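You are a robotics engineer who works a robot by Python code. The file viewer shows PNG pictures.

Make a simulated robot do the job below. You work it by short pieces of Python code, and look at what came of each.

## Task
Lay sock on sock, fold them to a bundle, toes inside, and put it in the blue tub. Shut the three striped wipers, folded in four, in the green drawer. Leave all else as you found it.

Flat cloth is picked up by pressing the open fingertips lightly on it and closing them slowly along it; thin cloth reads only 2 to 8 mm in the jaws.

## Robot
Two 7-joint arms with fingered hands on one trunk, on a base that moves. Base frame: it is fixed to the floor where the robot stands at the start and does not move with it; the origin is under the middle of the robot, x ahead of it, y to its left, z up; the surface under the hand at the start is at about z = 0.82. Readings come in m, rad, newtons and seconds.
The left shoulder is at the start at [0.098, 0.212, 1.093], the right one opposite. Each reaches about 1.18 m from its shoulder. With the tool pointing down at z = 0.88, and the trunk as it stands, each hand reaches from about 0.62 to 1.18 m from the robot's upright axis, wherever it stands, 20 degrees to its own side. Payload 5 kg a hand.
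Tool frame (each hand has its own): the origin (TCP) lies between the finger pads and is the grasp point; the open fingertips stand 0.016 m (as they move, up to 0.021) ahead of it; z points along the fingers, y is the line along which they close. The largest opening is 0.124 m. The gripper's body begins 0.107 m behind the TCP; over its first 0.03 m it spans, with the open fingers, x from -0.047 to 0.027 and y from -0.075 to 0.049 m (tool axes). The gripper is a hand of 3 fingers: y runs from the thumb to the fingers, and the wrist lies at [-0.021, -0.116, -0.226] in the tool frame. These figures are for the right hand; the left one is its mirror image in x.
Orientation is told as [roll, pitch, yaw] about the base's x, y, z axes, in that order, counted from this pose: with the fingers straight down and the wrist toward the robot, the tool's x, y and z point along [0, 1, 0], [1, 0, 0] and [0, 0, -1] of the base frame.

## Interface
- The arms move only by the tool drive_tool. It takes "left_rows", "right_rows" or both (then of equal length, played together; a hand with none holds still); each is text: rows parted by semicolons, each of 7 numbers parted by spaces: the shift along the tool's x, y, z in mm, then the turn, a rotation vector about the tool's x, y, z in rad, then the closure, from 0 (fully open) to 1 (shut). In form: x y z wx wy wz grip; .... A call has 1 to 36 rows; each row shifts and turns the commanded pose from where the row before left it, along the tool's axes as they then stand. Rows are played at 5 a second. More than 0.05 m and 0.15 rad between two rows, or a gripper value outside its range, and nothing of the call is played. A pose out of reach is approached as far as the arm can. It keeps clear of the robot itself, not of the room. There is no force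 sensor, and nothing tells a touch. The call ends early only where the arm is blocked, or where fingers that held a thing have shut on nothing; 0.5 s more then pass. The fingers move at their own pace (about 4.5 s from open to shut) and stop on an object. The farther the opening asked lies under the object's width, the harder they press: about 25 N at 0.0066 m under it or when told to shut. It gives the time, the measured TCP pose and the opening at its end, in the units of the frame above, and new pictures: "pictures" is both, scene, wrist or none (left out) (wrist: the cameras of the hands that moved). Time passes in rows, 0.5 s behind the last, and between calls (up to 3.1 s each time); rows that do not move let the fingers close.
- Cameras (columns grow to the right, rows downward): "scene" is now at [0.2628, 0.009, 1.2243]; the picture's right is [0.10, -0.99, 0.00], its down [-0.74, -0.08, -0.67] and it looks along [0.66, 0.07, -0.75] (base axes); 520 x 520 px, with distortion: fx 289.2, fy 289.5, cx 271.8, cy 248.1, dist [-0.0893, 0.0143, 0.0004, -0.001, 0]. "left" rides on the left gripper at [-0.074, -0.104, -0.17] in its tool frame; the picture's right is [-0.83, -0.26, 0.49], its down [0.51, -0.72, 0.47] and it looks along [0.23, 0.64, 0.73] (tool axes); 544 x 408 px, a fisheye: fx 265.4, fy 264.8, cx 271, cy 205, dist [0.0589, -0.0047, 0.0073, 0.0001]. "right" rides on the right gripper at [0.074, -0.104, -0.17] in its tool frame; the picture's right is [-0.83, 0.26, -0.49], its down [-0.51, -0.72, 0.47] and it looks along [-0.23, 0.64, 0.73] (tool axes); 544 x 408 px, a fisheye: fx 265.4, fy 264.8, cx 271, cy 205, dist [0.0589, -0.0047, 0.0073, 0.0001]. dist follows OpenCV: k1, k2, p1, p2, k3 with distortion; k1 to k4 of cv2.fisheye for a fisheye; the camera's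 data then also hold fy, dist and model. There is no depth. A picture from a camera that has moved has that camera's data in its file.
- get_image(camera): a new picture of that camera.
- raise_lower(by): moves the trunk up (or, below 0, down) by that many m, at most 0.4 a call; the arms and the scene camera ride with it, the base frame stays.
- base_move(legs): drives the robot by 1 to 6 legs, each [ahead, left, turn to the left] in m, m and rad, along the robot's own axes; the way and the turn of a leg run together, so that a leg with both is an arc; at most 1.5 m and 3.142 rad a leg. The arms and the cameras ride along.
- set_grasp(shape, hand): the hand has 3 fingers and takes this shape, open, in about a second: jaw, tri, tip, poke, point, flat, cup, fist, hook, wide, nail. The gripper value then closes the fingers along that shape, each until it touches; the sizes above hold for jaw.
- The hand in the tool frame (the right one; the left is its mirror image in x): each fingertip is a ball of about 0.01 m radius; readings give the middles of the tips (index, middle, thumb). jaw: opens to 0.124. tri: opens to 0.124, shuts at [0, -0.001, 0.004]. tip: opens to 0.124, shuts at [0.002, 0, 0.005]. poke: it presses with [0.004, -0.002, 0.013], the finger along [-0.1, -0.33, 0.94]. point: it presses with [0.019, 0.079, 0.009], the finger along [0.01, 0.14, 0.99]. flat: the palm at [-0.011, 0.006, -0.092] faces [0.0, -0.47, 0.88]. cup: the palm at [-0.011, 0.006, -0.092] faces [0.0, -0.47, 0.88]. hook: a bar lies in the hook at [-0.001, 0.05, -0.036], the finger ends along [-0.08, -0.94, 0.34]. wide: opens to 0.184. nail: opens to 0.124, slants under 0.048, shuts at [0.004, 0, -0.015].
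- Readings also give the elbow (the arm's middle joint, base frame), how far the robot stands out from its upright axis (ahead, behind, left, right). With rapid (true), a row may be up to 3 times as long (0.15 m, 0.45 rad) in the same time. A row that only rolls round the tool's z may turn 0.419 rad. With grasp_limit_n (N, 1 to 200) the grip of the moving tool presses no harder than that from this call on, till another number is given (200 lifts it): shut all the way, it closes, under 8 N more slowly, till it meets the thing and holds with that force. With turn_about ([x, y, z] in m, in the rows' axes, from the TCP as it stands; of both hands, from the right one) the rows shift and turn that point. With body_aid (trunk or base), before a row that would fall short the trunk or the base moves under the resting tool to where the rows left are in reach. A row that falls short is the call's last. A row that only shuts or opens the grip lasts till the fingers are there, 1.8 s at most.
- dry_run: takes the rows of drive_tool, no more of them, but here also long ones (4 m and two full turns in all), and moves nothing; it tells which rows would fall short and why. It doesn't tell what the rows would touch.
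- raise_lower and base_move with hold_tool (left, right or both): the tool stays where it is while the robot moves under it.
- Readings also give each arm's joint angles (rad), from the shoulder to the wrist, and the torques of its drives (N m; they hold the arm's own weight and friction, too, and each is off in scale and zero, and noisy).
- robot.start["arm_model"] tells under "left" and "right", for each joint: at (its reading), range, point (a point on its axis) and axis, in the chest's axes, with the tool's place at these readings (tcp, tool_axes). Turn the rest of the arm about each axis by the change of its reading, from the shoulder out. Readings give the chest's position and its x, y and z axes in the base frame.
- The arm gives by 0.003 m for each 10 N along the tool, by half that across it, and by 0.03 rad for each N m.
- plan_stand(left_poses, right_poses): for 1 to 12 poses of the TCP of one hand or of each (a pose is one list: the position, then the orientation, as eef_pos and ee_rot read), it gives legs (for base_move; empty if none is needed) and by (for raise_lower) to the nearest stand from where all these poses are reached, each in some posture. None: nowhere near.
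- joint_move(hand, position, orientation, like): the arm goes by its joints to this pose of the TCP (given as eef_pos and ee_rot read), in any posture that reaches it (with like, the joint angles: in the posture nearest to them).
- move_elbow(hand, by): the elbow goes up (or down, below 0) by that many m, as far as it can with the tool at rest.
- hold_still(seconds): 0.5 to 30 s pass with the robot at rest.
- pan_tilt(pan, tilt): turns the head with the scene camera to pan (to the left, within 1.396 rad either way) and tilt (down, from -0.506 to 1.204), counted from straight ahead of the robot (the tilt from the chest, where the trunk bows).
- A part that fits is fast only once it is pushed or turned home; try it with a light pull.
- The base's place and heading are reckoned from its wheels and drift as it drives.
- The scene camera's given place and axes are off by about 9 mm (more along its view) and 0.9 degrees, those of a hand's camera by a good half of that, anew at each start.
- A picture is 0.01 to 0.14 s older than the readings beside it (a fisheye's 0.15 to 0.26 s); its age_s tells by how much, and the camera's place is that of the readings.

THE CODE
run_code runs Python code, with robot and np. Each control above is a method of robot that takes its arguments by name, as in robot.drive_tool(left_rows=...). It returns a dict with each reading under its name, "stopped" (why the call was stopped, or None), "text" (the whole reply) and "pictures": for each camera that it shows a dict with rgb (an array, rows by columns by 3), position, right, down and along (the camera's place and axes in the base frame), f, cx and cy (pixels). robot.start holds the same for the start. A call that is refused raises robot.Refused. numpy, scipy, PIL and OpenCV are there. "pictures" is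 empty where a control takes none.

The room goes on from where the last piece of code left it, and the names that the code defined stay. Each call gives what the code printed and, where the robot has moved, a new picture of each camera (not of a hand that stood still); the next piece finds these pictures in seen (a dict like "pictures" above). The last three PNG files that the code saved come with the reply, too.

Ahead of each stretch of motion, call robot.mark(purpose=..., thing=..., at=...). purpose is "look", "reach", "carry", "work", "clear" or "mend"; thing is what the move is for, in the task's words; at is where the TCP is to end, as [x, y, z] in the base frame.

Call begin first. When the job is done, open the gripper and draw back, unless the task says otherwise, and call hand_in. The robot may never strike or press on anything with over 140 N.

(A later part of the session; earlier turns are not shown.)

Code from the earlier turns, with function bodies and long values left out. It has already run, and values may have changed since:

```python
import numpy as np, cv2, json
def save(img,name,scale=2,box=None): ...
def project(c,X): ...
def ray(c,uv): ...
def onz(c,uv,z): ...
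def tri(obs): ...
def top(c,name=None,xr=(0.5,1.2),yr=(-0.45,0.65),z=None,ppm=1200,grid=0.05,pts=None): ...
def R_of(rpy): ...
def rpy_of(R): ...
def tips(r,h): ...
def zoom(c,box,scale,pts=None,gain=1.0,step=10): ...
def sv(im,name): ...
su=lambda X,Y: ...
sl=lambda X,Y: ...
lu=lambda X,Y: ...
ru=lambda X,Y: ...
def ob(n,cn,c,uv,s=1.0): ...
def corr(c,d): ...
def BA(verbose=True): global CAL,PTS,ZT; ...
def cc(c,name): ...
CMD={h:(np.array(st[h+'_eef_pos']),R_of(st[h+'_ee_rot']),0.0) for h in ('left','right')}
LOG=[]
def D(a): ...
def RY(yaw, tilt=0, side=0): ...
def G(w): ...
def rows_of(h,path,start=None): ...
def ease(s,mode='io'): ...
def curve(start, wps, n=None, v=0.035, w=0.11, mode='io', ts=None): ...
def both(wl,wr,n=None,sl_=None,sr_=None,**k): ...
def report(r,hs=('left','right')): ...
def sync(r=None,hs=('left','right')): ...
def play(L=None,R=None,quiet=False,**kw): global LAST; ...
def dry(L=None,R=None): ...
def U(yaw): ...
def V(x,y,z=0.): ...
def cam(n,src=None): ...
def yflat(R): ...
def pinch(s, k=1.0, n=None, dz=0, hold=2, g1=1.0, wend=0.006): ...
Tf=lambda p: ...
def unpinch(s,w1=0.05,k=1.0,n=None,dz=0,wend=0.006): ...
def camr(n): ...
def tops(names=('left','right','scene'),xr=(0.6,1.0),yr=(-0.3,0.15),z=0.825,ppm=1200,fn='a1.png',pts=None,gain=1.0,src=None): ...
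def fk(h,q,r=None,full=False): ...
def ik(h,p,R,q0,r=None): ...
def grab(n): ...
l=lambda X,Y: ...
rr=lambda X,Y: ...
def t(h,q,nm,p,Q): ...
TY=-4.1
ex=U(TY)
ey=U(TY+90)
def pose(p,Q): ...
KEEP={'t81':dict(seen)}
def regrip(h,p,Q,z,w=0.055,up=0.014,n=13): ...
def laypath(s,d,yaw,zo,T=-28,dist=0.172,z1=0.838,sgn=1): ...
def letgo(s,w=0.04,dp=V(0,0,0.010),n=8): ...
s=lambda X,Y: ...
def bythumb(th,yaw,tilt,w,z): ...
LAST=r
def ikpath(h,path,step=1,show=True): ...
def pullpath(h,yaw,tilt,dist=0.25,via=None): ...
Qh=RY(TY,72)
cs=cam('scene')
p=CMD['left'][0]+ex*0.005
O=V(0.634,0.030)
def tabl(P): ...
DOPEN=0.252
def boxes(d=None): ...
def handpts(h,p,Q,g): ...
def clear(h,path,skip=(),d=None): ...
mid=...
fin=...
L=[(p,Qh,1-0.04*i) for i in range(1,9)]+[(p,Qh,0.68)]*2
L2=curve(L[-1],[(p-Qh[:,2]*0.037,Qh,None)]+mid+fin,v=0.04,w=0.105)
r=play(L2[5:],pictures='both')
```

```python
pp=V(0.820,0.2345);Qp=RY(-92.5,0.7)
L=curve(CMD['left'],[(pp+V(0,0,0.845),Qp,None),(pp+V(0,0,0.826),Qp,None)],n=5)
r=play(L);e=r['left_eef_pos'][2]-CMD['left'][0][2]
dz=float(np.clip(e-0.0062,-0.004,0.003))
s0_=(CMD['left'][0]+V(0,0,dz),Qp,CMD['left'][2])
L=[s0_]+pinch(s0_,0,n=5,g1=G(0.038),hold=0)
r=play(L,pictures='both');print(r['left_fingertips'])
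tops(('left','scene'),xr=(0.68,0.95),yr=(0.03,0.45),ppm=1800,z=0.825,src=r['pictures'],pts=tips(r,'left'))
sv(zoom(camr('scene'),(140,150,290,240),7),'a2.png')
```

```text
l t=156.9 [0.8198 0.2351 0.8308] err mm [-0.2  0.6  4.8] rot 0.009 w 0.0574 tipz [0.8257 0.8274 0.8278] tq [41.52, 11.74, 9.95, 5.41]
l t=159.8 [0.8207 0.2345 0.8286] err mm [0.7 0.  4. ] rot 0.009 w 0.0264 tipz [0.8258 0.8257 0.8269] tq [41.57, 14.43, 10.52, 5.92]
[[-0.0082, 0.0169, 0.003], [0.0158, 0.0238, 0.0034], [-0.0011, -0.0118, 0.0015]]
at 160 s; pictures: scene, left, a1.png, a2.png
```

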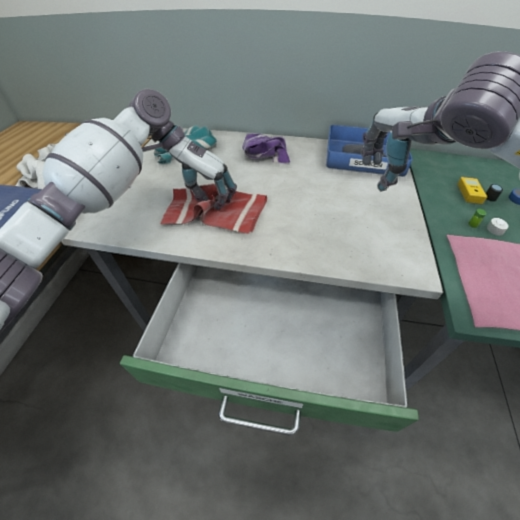

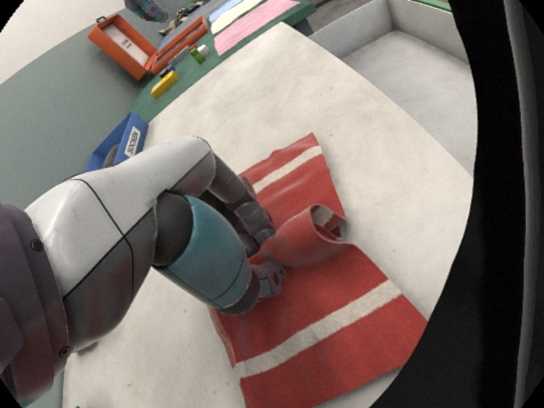

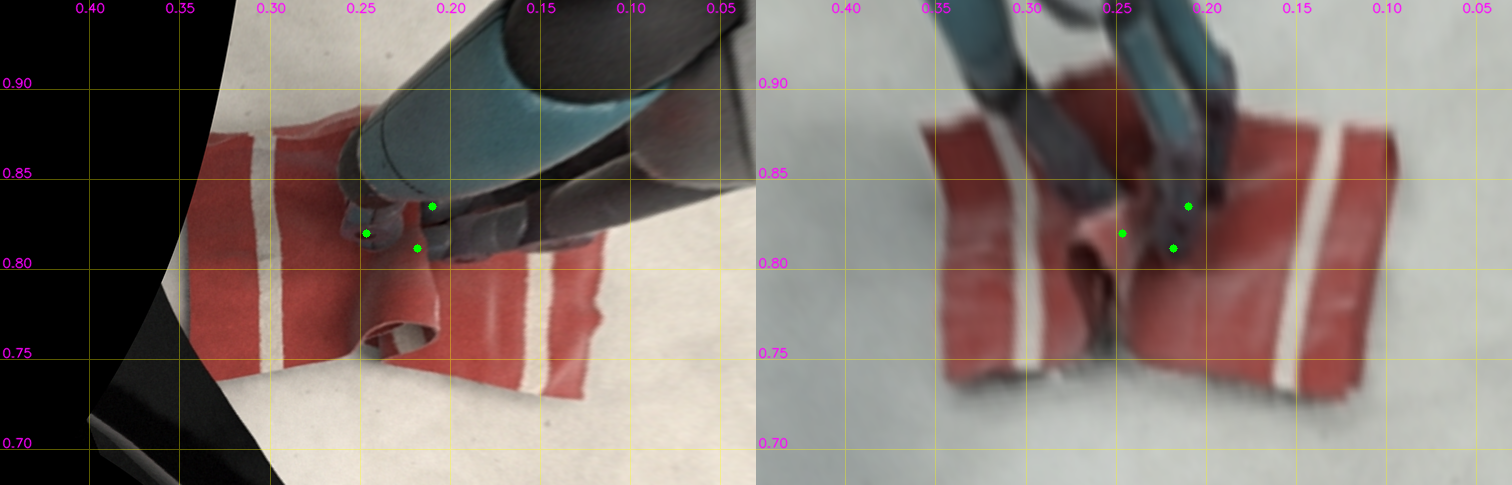

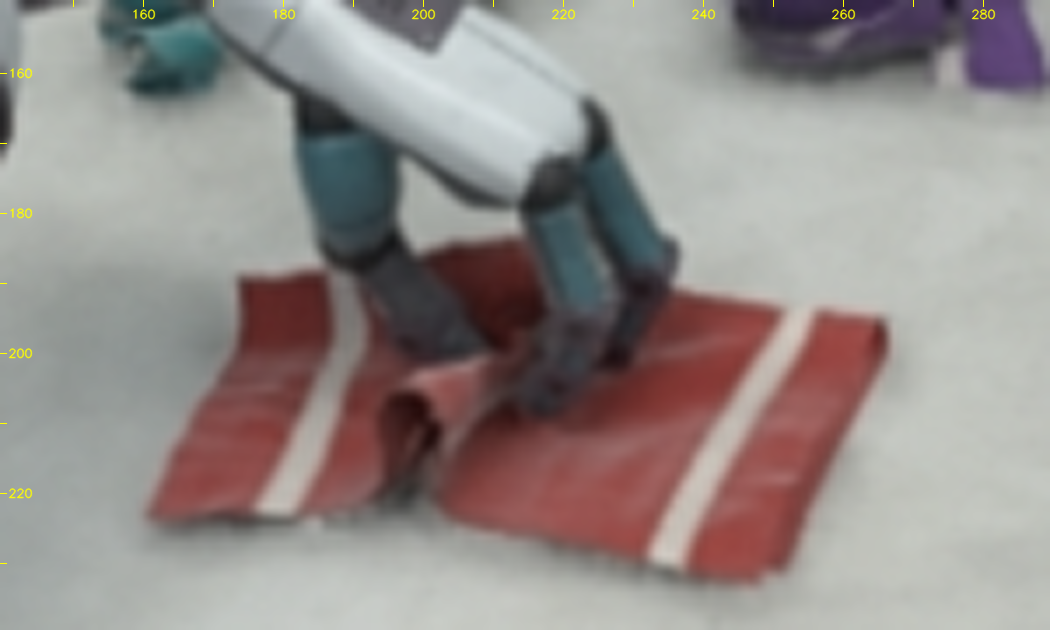

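```python
L=pinch(CMD['left'],0,n=6,hold=2,dz=0.0005)
r=play(L);assert r['left_gripper_width']>0.002
robot.mark(purpose='carry',thing='red striped wiper: second fold, into the drawer',at=[0.5,0.13,0.72])
L=curve(CMD['left'],[(pp+V(-0.003,0,0.90),None,None),(V(0.78,0.245,0.975),RY(-93,0),None),(V(0.68,0.262,0.99),RY(-94,0),None)],n=11)
r=play(L,pictures='both');cr=grab('right')
sv(zoom(camr('scene'),(90,90,270,260),6),'a2.png');sv(zoom(cr,(0,0,200,200),4),'a1.png')
```

```text
l t=163.1 [0.8205 0.2347 0.8304] err mm [0.5 0.2 5.3] rot 0.009 w 0.0101 tipz [0.8273 0.8266 0.8292] tq [40.33, 13.62, 10.93, 5.7]
l t=166.0 [0.6797 0.263  0.9908] err mm [-0.3  1.   0.8] rot 0.005 w 0.0078 tipz [0.9862 0.9869 0.9897] tq [38.42, 16.21, 15.62, 3.79]
at 166 s; pictures: scene, left, a2.png, a1.png
```

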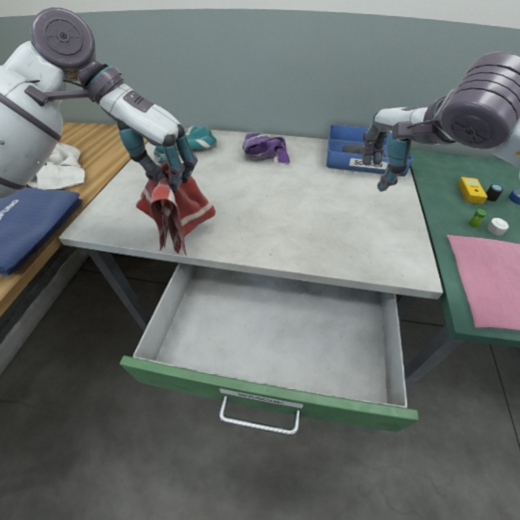

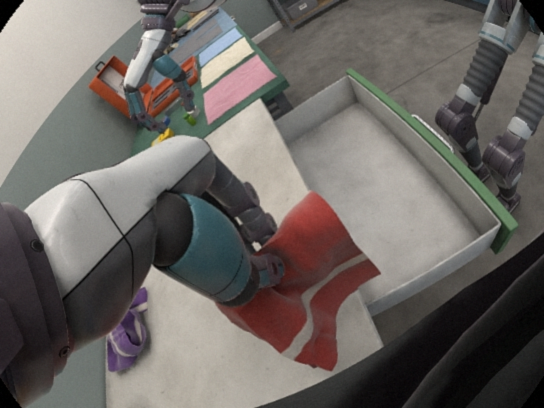

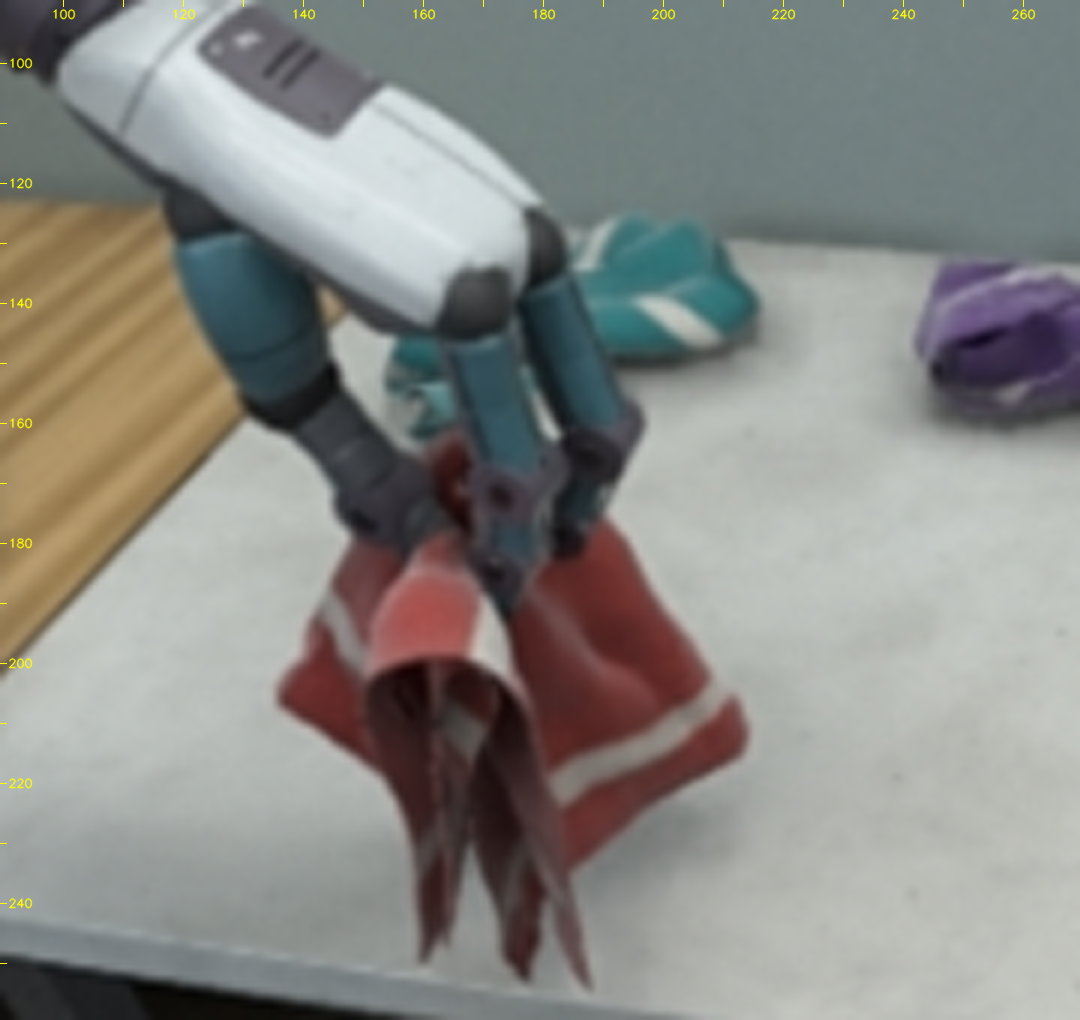

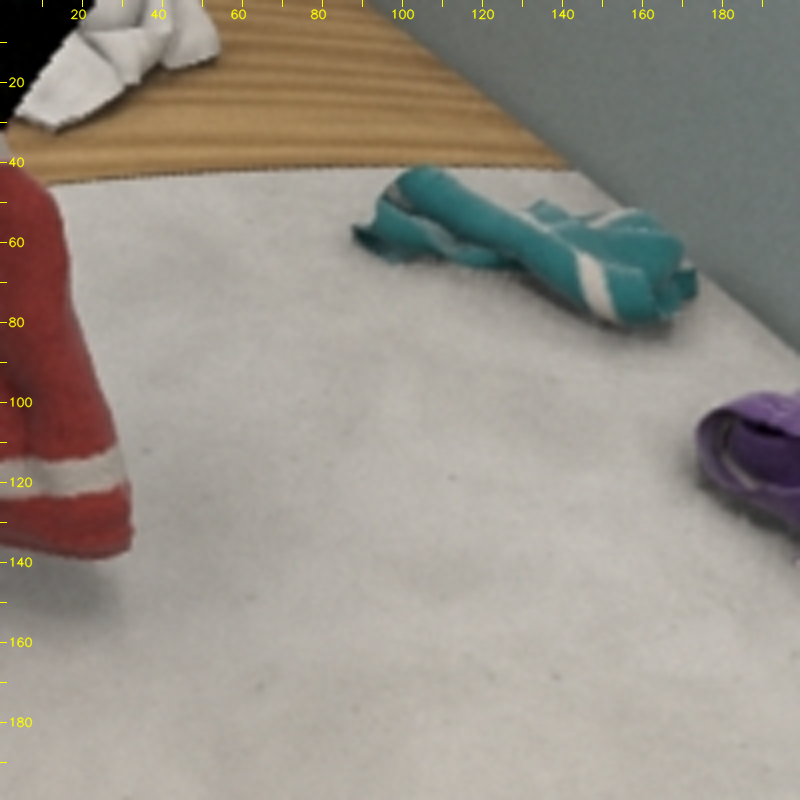

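```python
cl,cs=cam('left'),cam('scene')
sv(zoom(cl,(270,55,530,320),4,gain=1.1),'a1.png')
def line3(a,b):
    N=[];d=[]
    for c,p1,p2 in (a,b):
        r_=ray(c,[p1,p2]);n=np.cross(r_[0],r_[1]);n/=np.linalg.norm(n);N.append(n);d.append(n@c['position'])
    return [np.linalg.solve(np.array(N+[[1,0,0]]),d+[x]) for x in (0.42,0.6)]
ds=lambda X,Y:(110+X/4-.5,250+Y/4-.5)
print('floor right',line3((cs,ds(1087,220),ds(1110,605)),(cl,(289,140),(356,101))))
print('rim right',line3((cs,ds(1140,180),ds(1186,622)),(cl,(276,121),(347,76))))
for z in (0.69,0.695,0.70):
    print(z,tabl(onz(cs,[ds(1087,220),ds(1110,605),ds(330,95),ds(185,437)],z)))
print('rim',tabl(onz(cs,[ds(1140,180),ds(1186,622),ds(277,55),ds(97,422)],0.775)))
```

```text
floor right [array([ 0.42  , -0.198 ,  0.6995]), array([ 0.6   , -0.2103,  0.7059])]
rim right [array([ 0.42  , -0.2044,  0.7792]), array([ 0.6   , -0.2185,  0.7765])]
0.69 [[ 0.0302 -0.2477  0.69  ]
 [-0.1983 -0.2459  0.69  ]
 [ 0.0414  0.251   0.69  ]
 [-0.1967  0.2494  0.69  ]]
0.695 [[ 0.0269 -0.246   0.695 ]
 [-0.1998 -0.2442  0.695 ]
 [ 0.038   0.2487  0.695 ]
 [-0.1982  0.2471  0.695 ]]
0.7 [[ 0.0236 -0.2443  0.7   ]
 [-0.2012 -0.2425  0.7   ]
 [ 0.0346  0.2464  0.7   ]
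 [-0.1997  0.2448  0.7   ]]
rim [[ 0.005  -0.2509  0.775 ]
 [-0.226  -0.2507  0.775 ]
 [ 0.0064  0.2537  0.775 ]
 [-0.2238  0.2554  0.775 ]]
at 166 s; pictures: a1.png
```

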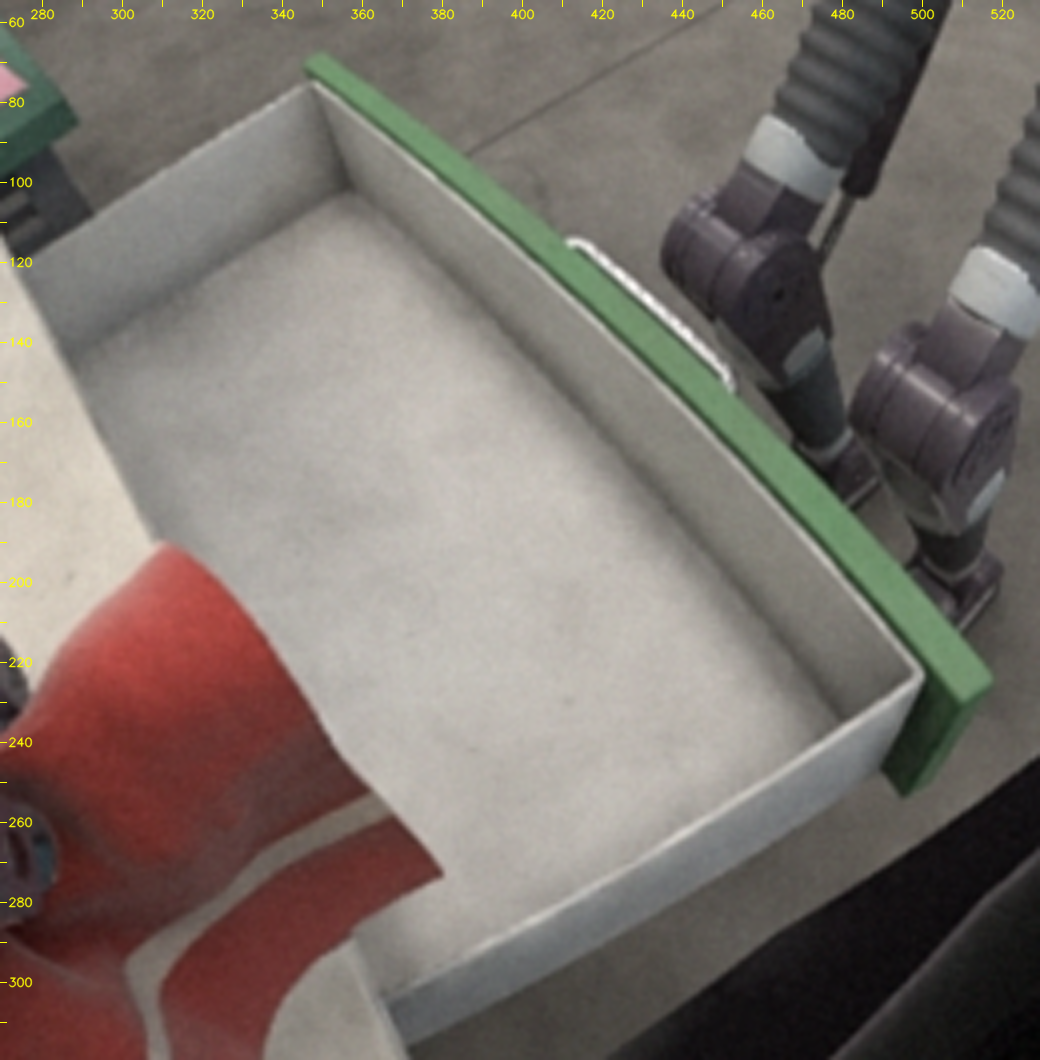

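```python
def PD(u,v,z=0): return O+ex*u+ey*v+V(0,0,z)
YD=TY-90
Lp=curve(CMD['left'],[(PD(-0.07,0.20,0.985),RY(YD,0),None),(PD(-0.115,0.17,0.91),RY(YD,-5),None),(PD(-0.117,0.135,0.843),RY(YD,-14),None),(PD(-0.117,0.06,0.815),RY(YD,-18),None),(PD(-0.117,-0.02,0.785),RY(YD,-18),None)],n=18)
Lq=curve(Lp[-1],[(PD(-0.117,-0.10,0.745),RY(YD,-10),None),(PD(-0.117,-0.16,0.727),RY(YD,0),None),(PD(-0.117,-0.178,0.722),RY(YD,3),None)],n=9)
dry(Lp+Lq);ikpath('left',Lp+Lq,3);print(clear('left',Lp+Lq))
```

```text
every row is in reach
left fingertips at the last pose, as now bent (base frame): [[0.494, -0.15, 0.717], [0.519, -0.15, 0.718], [0.503, -0.13, 0.72]]
  min [ 1.16  0.42 -1.02  1.79  1.05 -1.68 -0.86] max [ 1.46  1.02 -0.55  2.2   1.82 -1.36 -0.36] err 0.0
{'front': (0.085, 26, 11), 'handle': (0.119, 21, 0), 'table': (0.062, 26, 8), 'sideL': (0.104, 9, 2), 'sideR': (-0.002, 26, 4)}
at 167 s; pictures: scene
```

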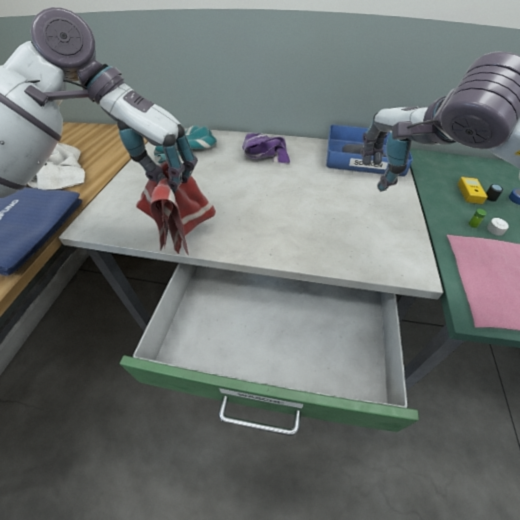

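```python
robot.mark(purpose='carry',thing='red striped wiper: second fold, into the drawer',at=[float(x) for x in PD(-0.117,-0.175,0.722)])
r=play(Lp,pictures='both')
sv(zoom(camr('scene'),(170,240,380,410),6),'a2.png')
```

```text
l t=171.0 [0.516  0.0198 0.7846] err mm [ 0.1  1.4 -0.4] rot 0.006 w 0.0075 tipz [0.7761 0.7786 0.7859] tq [32.62, 6.06, 13.26, 7.0]
at 171 s; pictures: scene, left, a2.png
```

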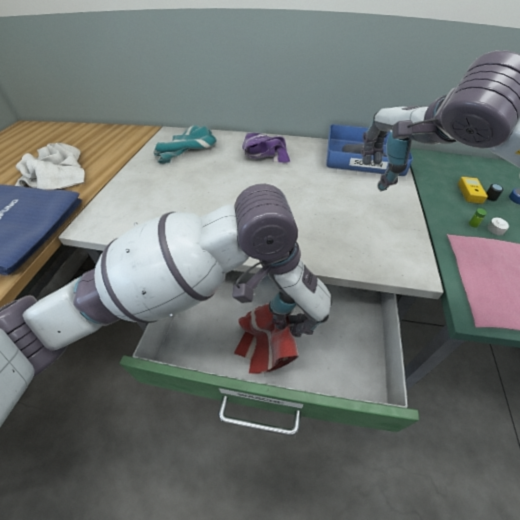

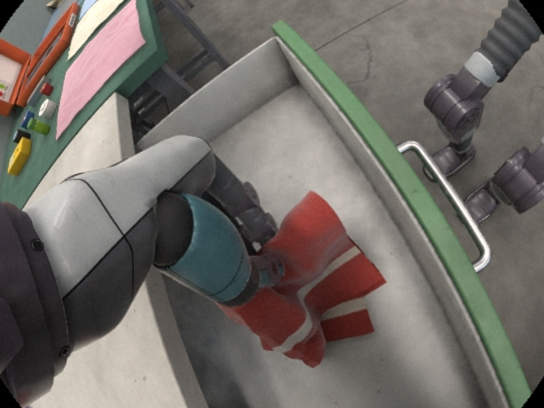

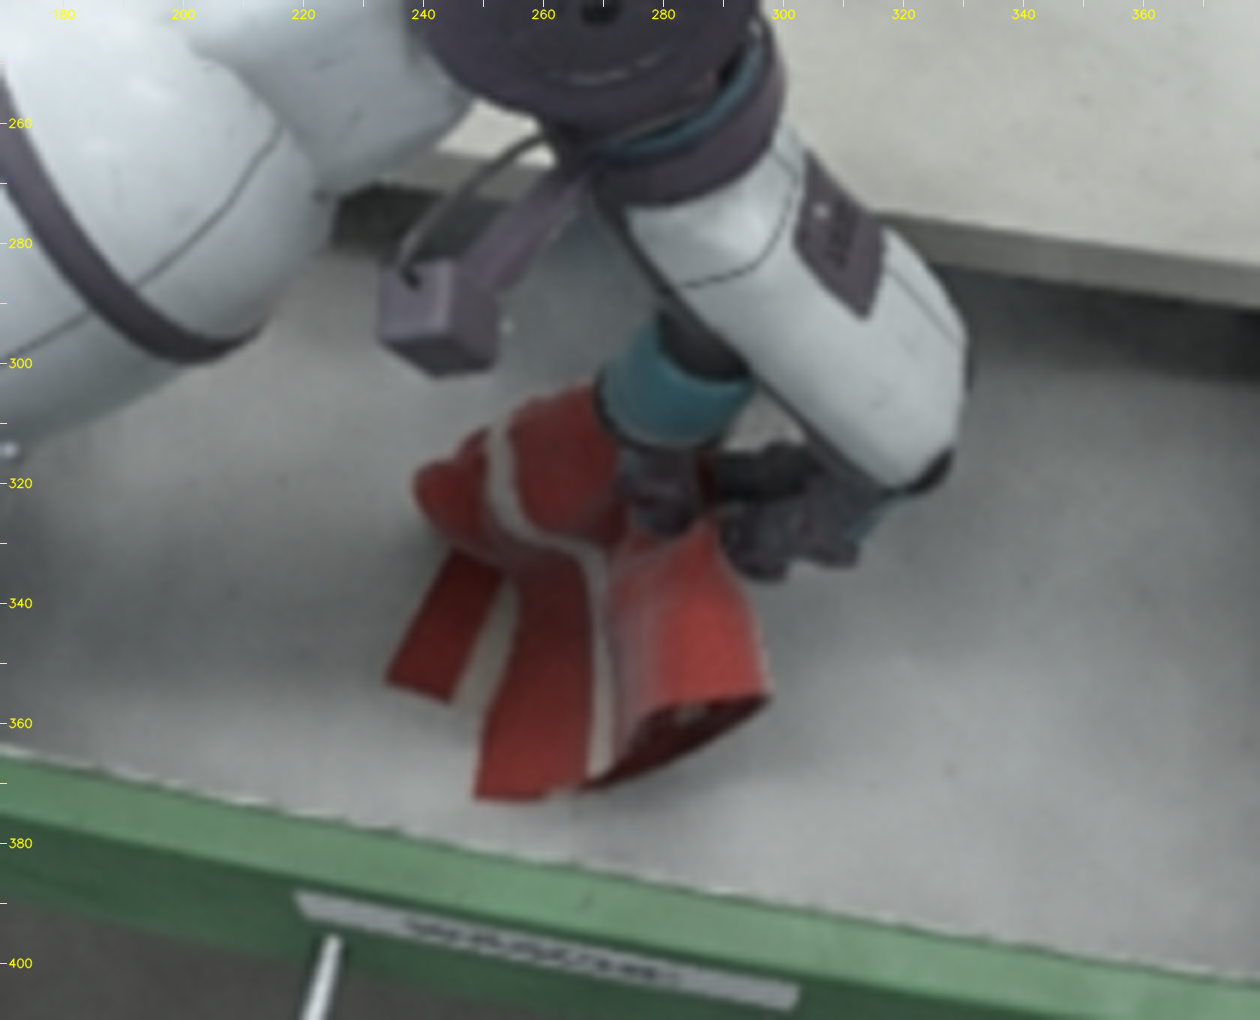

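```python
Lq=curve(CMD['left'],[(PD(-0.117,-0.10,0.745),RY(YD,-12),None),(PD(-0.117,-0.155,0.727),RY(YD,-3),None),(PD(-0.117,-0.172,0.722),RY(YD,1),None)],n=9)
print(clear('left',Lq))
r=play(Lq,pictures='both')
sv(zoom(camr('scene'),(240,270,420,410),6),'a2.png')
sv(zoom(camr('left'),(200,160,440,400),4),'a1.png')
```

```text
{'front': (0.089, 8, 11), 'handle': (0.119, 3, 0), 'table': (0.063, 8, 8), 'sideL': (0.234, 0, 7), 'sideR': (0.002, 8, 4)}
l t=173.5 [ 0.506  -0.1323  0.7224] err mm [1.  0.9 0.4] rot 0.008 w 0.007 tipz [0.7168 0.7189 0.721 ] tq [23.36, -1.21, 9.91, 7.86]
at 173 s; pictures: scene, left, a2.png, a1.png
```

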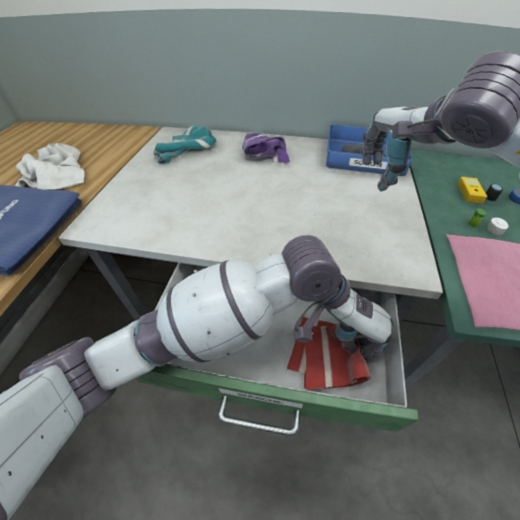

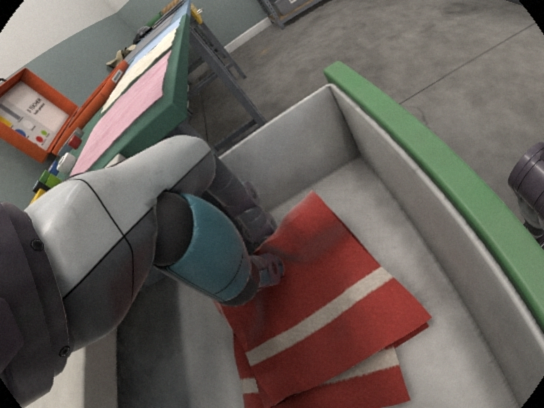

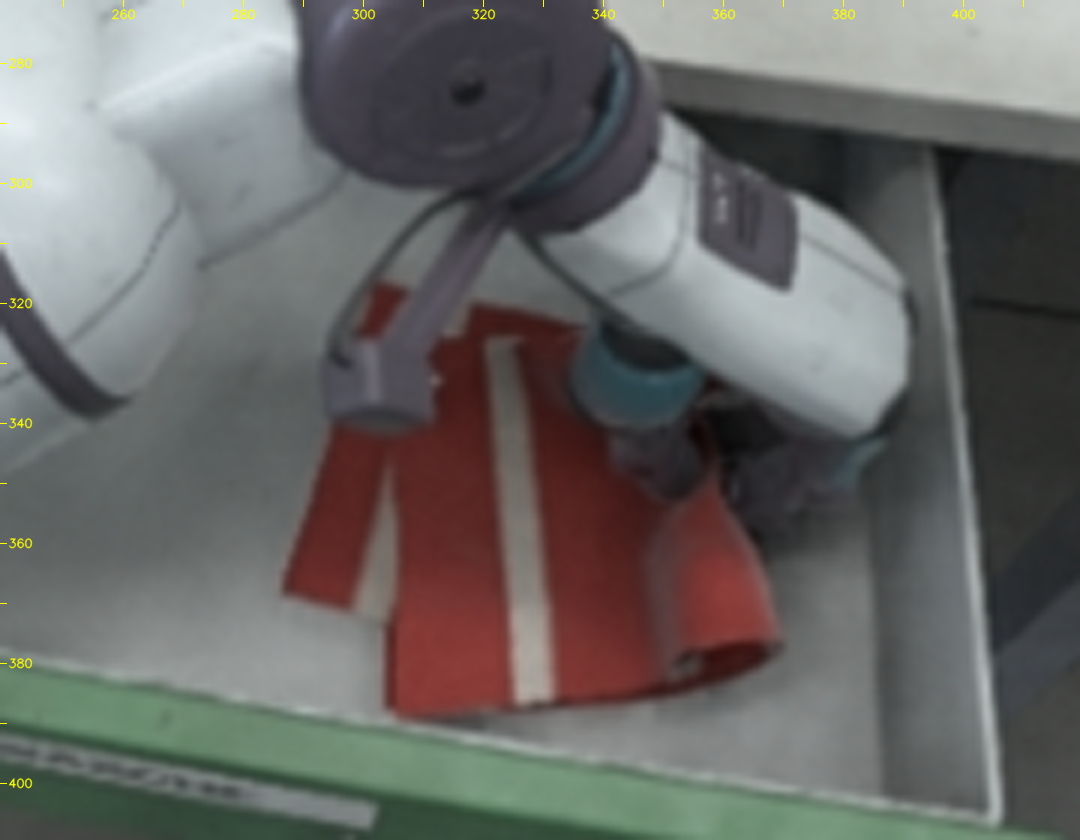

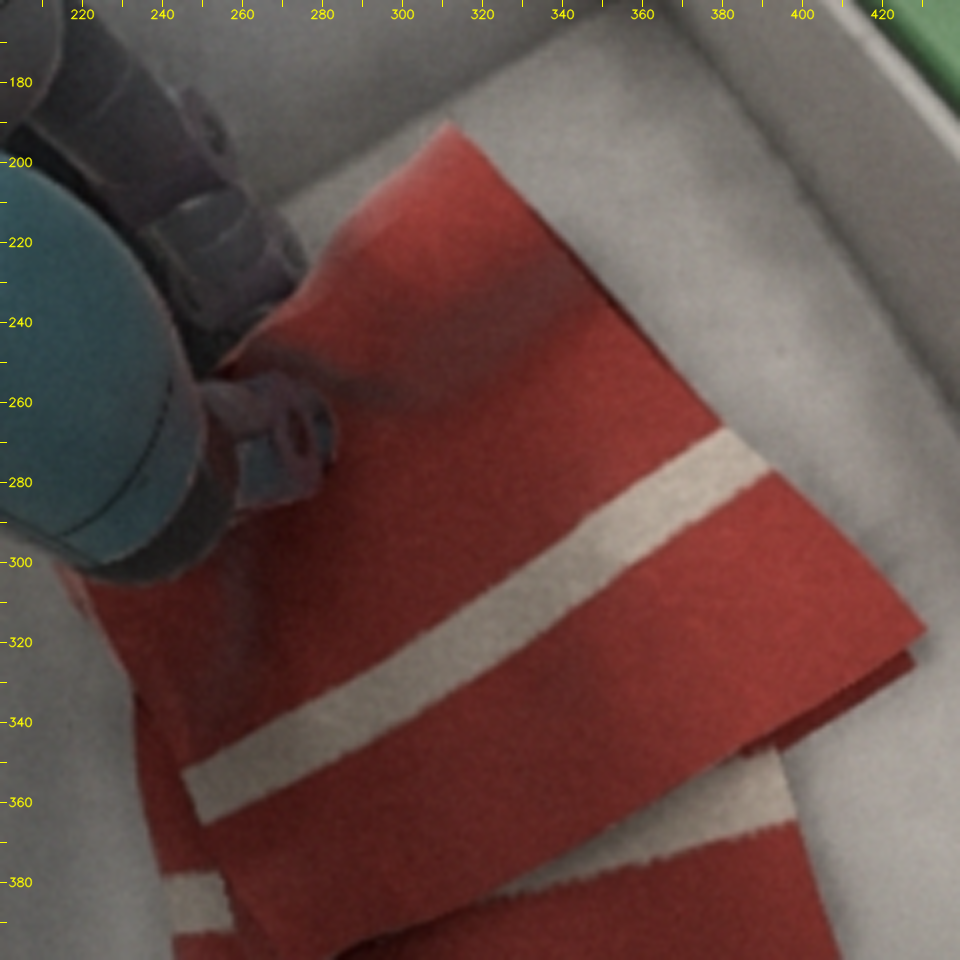

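```python
tops(('left','scene'),xr=(0.38,0.64),yr=(-0.24,0.08),ppm=2400,z=0.703,pts=tips(LAST,'left'),gain=1.3)
print(LAST['left_fingertips'])
```

```text
[[-0.01, 0.0132, 0.0058], [0.016, 0.0123, 0.0038], [-0.0019, -0.0066, 0.0013]]
at 173 s; pictures: a1.png
```

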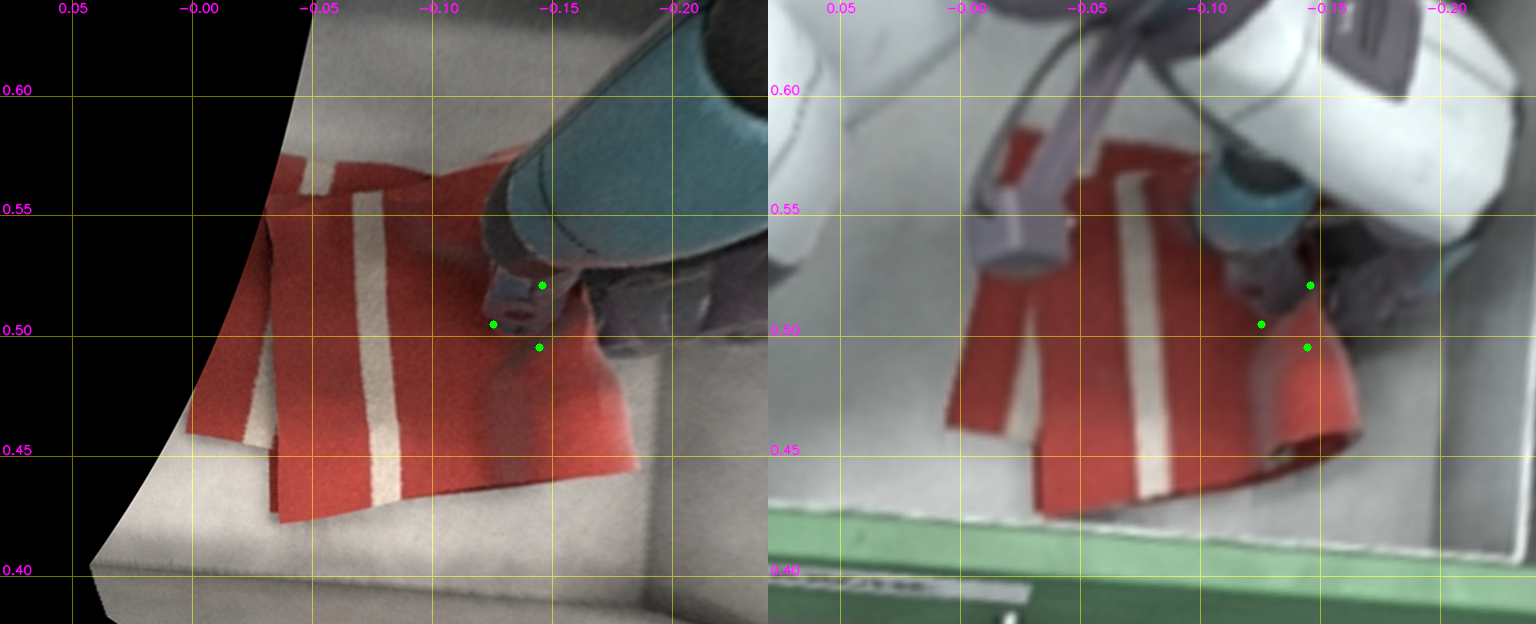

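```python
robot.mark(purpose='work',thing='red striped wiper: square the fold',at=[float(x) for x in PD(-0.092,-0.168,0.722)])
L=curve(CMD['left'],[(PD(-0.092,-0.168,0.722),RY(YD-14,1),None)],n=6)
print(clear('left',L));dry(L)
r=play(L,pictures='both')
tops(('left','scene'),xr=(0.38,0.66),yr=(-0.24,0.08),ppm=2400,z=0.703,pts=tips(LAST,'left'),gain=1.3,src=r['pictures'])
```

```text
{'front': (0.091, 0, 11), 'handle': (0.139, 0, 7), 'table': (0.032, 5, 8), 'sideL': (0.277, 0, 10), 'sideR': (0.003, 0, 4)}
every row is in reach
left fingertips at the last pose, as now bent (base frame): [[0.516, -0.138, 0.717], [0.541, -0.146, 0.718], [0.53, -0.123, 0.72]]
l t=175.1 [ 0.5294 -0.1277  0.7216] err mm [-0.8  3.3 -0.4] rot 0.002 w 0.007 tipz [0.716  0.7194 0.7202] tq [38.58, -10.93, 13.63, 7.92]
at 175 s; pictures: scene, left, a1.png
```

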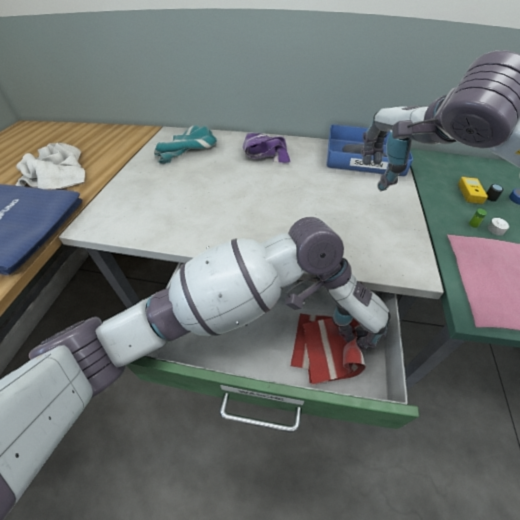

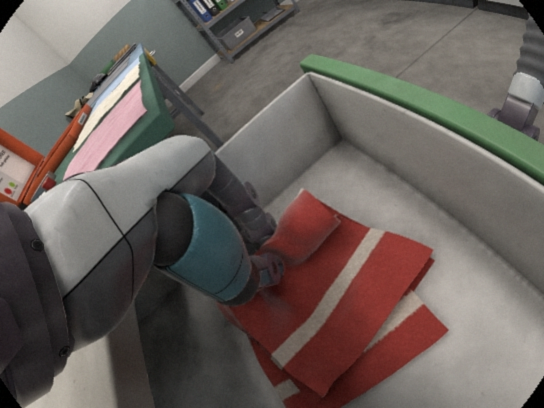

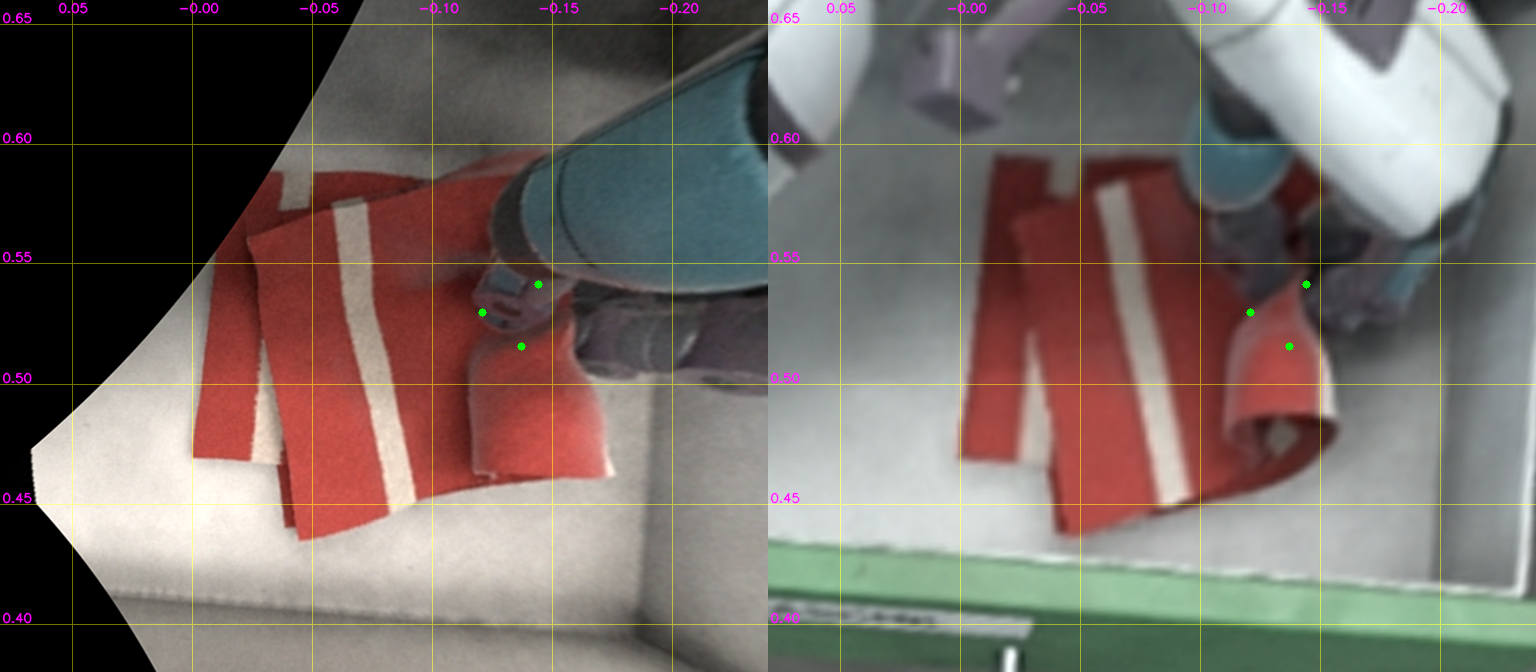

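```python
def armpts(h,q,r=None):
    p,Q,pts,ax=fk(h,q,r,True)
    A=np.array([pts[3]+(pts[5]-pts[3])*s for s in np.linspace(0,1,9)]+[pts[1]+(pts[3]-pts[1])*s for s in (0.5,0.75)])
    return A
def armclear(h,q,r=None):
    P_=tabl(armpts(h,q,r));out={}
    for n,(lo,hi) in boxes().items():
        dd=np.linalg.norm(np.maximum(np.maximum(np.array(lo)-P_,P_-np.array(hi)),0),axis=1)
        out[n]=(round(float(dd.min()),3),int(dd.argmin()))
    return out
for r_ in LOG[-3:]:
    print(r_['time'],r_['left_elbow'],r_['left_joint angles'],r_['left_joint torques'],armclear('left',r_['left_joint angles'],r_))
print(tabl(armpts('left',LAST['left_joint angles'])))
sv(np.hstack([zoom(cc(LOG[-2]['pictures']['scene'],'scene'),(60,280,320,440),3),zoom(cam('scene'),(60,280,320,440),3)]),'a1.png')
```

```text
171.0 [0.382, 0.4461, 0.891] [1.295, 0.572, -0.991, 2.142, 1.133, -1.642, -0.358] [32.62, 6.06, 13.26, 7.0, 0.16, 0.73, -0.07] {'front': (0.146, 2), 'handle': (0.282, 4), 'table': (0.225, 6), 'sideL': (0.162, 2), 'sideR': (0.367, 8)}
173.5 [0.3531, 0.3701, 0.82] [1.141, 0.401, -1.011, 1.998, 1.044, -1.314, -0.45] [23.36, -1.21, 9.91, 7.86, 0.33, 1.19, 0.02] {'front': (0.057, 1), 'handle': (0.178, 4), 'table': (0.154, 8), 'sideL': (0.071, 1), 'sideR': (0.253, 8)}
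175.1 [0.384, 0.3579, 0.839] [1.222, 0.374, -1.025, 1.869, 1.239, -1.37, -0.728] [38.58, -10.93, 13.63, 7.92, 0.76, 0.89, 0.04] {'front': (0.066, 1), 'handle': (0.196, 3), 'table': (0.13, 7), 'sideL': (0.079, 1), 'sideR': (0.251, 8)}
[[-0.274   0.31    0.8395]
 [-0.2452  0.2645  0.8526]
 [-0.2164  0.2191  0.8658]
 [-0.1876  0.1737  0.879 ]
 [-0.1588  0.1283  0.8922]
 [-0.13    0.0828  0.9054]
 [-0.1012  0.0374  0.9185]
 [-0.0724 -0.008   0.9317]
 [-0.0436 -0.0534  0.9449]
 [-0.4192  0.2263  1.0112]
 [-0.3466  0.2682  0.9253]]
at 175 s; pictures: a1.png
```

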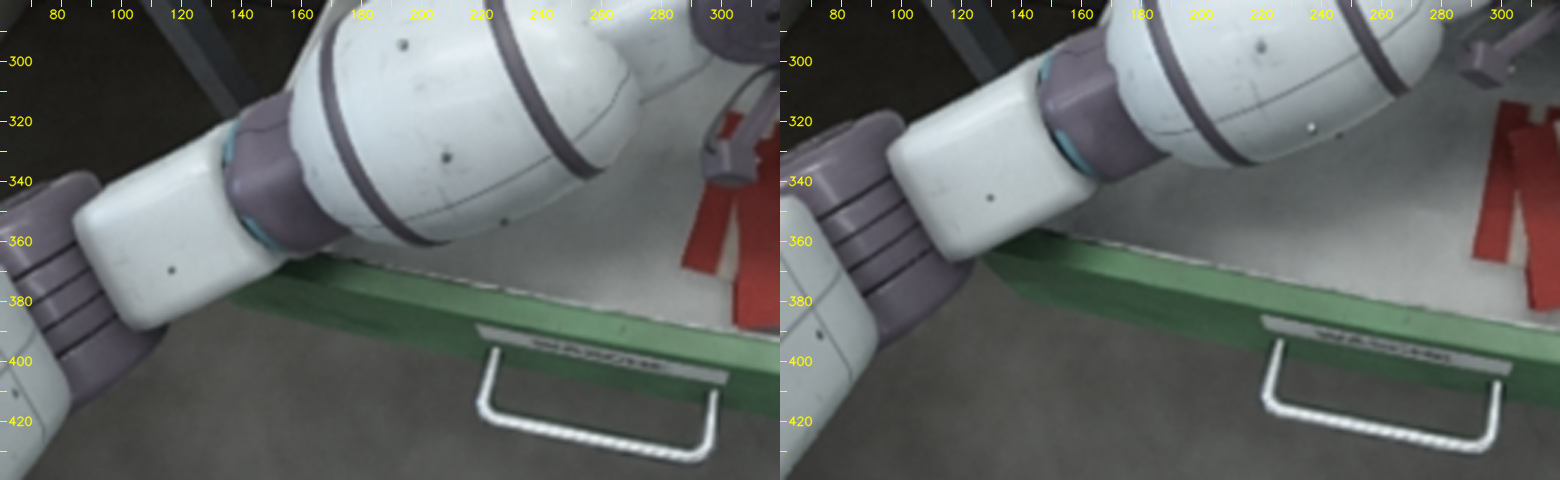

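```python
robot.mark(purpose='mend',thing='left elbow off the drawer',at=[float(x) for x in CMD['left'][0]])
r=robot.move_elbow(hand='left',by=0.10);LAST=r;LOG.append(r);report(r,['left']);print(r['left_elbow'],r['left_joint angles'],armclear('left',r['left_joint angles']))
```

```text
l t=176.4 [ 0.5303 -0.1287  0.7212] err mm [ 0.1  2.3 -0.8] rot 0.004 w 0.007 tipz [0.7156 0.719  0.7198] tq [38.12, -0.07, 15.08, 6.26]
[0.445, 0.398, 0.931] [1.489, 0.471, -1.351, 1.869, 1.4, -1.098, -0.651] {'front': (0.156, 1), 'handle': (0.259, 4), 'table': (0.131, 8), 'sideL': (0.159, 2), 'sideR': (0.25, 8)}
at 176 s; pictures: scene
```

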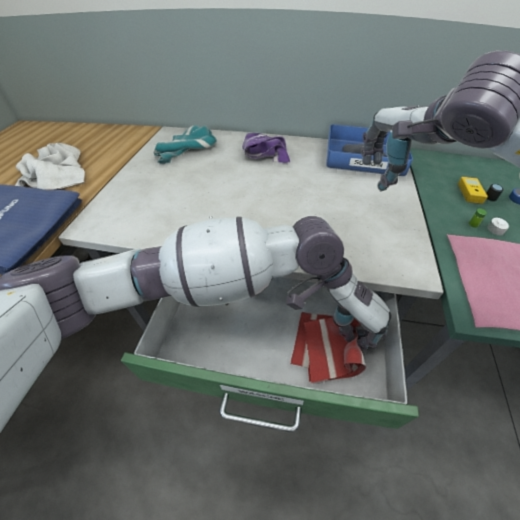

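```python
DOPEN=0.247
robot.mark(purpose='clear',thing='red striped wiper',at=[0.51,-0.06,0.80])
p,Q,g=CMD['left']
L=letgo(CMD['left'],w=0.04,dp=-yflat(Q)*0.014+V(0,0,0.012),n=9)
L+=curve(L[-1],[(L[-1][0]+V(0,0.003,0.035),None,G(0.045)),(V(0.505,-0.06,0.80),RY(-112,1),G(0.045))],n=6)
print(clear('left',L))
r=play(L,pictures='both');print(r['left_elbow'],armclear('left',r['left_joint angles']))
tops(('left','scene'),xr=(0.38,0.66),yr=(-0.24,0.08),ppm=2400,z=0.705,gain=1.3,src=r['pictures'])
```

```text
{'front': (0.077, 14, 0), 'handle': (0.129, 14, 0), 'table': (0.032, 0, 8), 'sideL': (0.265, 14, 11), 'sideR': (0.007, 0, 4)}
l t=179.9 [ 0.5047 -0.0582  0.7995] err mm [-0.3  1.8 -0.5] rot 0.007 w 0.0441 tipz [0.7952 0.7962 0.7949] tq [36.82, 3.62, 14.88, 5.68]
[0.4322, 0.4619, 0.9718] {'front': (0.208, 2), 'handle': (0.318, 5), 'table': (0.213, 8), 'sideL': (0.217, 3), 'sideR': (0.351, 8)}
at 180 s; pictures: scene, left, a1.png
```

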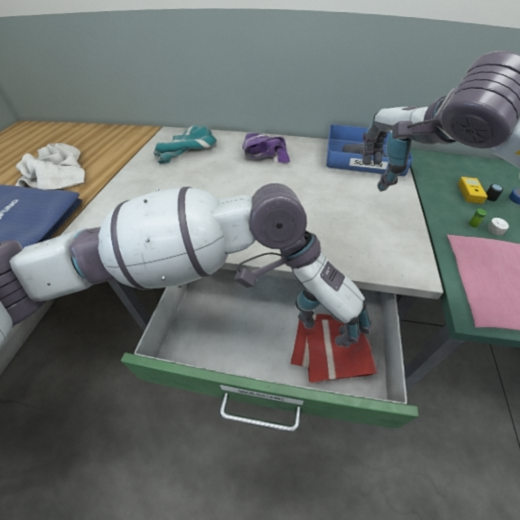

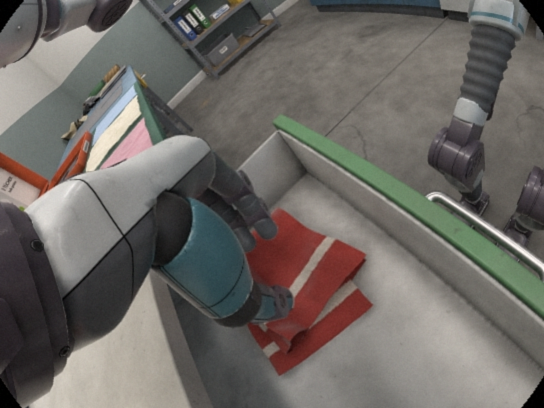

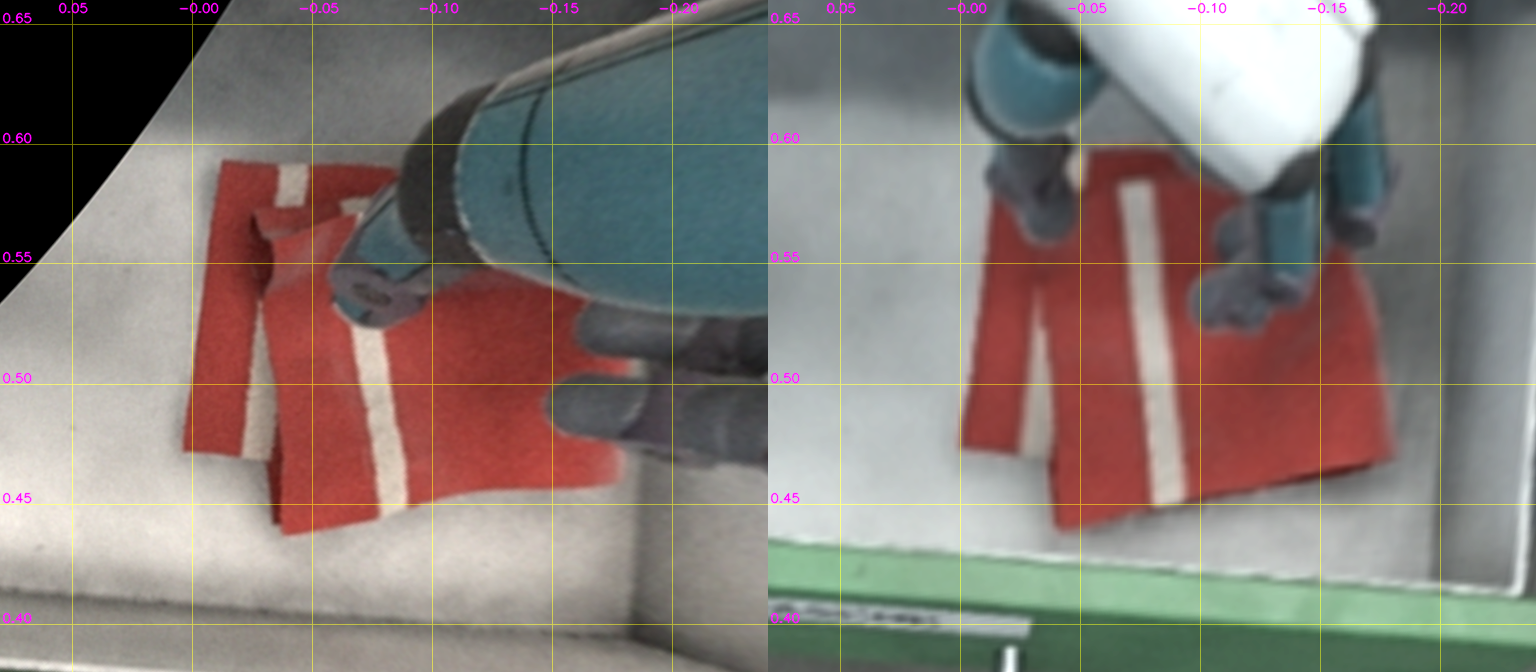

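```python
th=V(0.487,-0.006)
a=bythumb(th,-120,0.7,0.048,0.74);b=bythumb(th,-120,0.7,0.048,0.707)
robot.mark(purpose='mend',thing='red striped wiper: even the corners',at=[float(x) for x in b[0]])
L=curve(CMD['left'],[a,b],n=7)
print(clear('left',L));dry(L)
r=play(L,pictures='both');print(r['left_elbow'],armclear('left',r['left_joint angles']))
tops(('left','scene'),xr=(0.38,0.66),yr=(-0.24,0.08),ppm=2400,z=0.702,gain=1.3,src=r['pictures'],pts=tips(r,'left'))
```

```text
{'front': (0.027, 6, 4), 'handle': (0.061, 4, 0), 'table': (0.078, 6, 9), 'sideL': (0.191, 6, 11), 'sideR': (0.088, 6, 4)}
every row is in reach
left fingertips at the last pose, as now bent (base frame): [[0.447, -0.058, 0.702], [0.467, -0.07, 0.702], [0.486, -0.006, 0.703]]
l t=181.6 [ 0.4698 -0.0348  0.7071] err mm [0.3 1.5 0.1] rot 0.005 w 0.0461 tipz [0.7017 0.7026 0.7017] tq [32.18, 5.17, 14.35, 5.94]
[0.4, 0.4739, 0.938] {'front': (0.152, 3), 'handle': (0.244, 6), 'table': (0.138, 8), 'sideL': (0.16, 4), 'sideR': (0.302, 8)}
at 182 s; pictures: scene, left, a1.png
```

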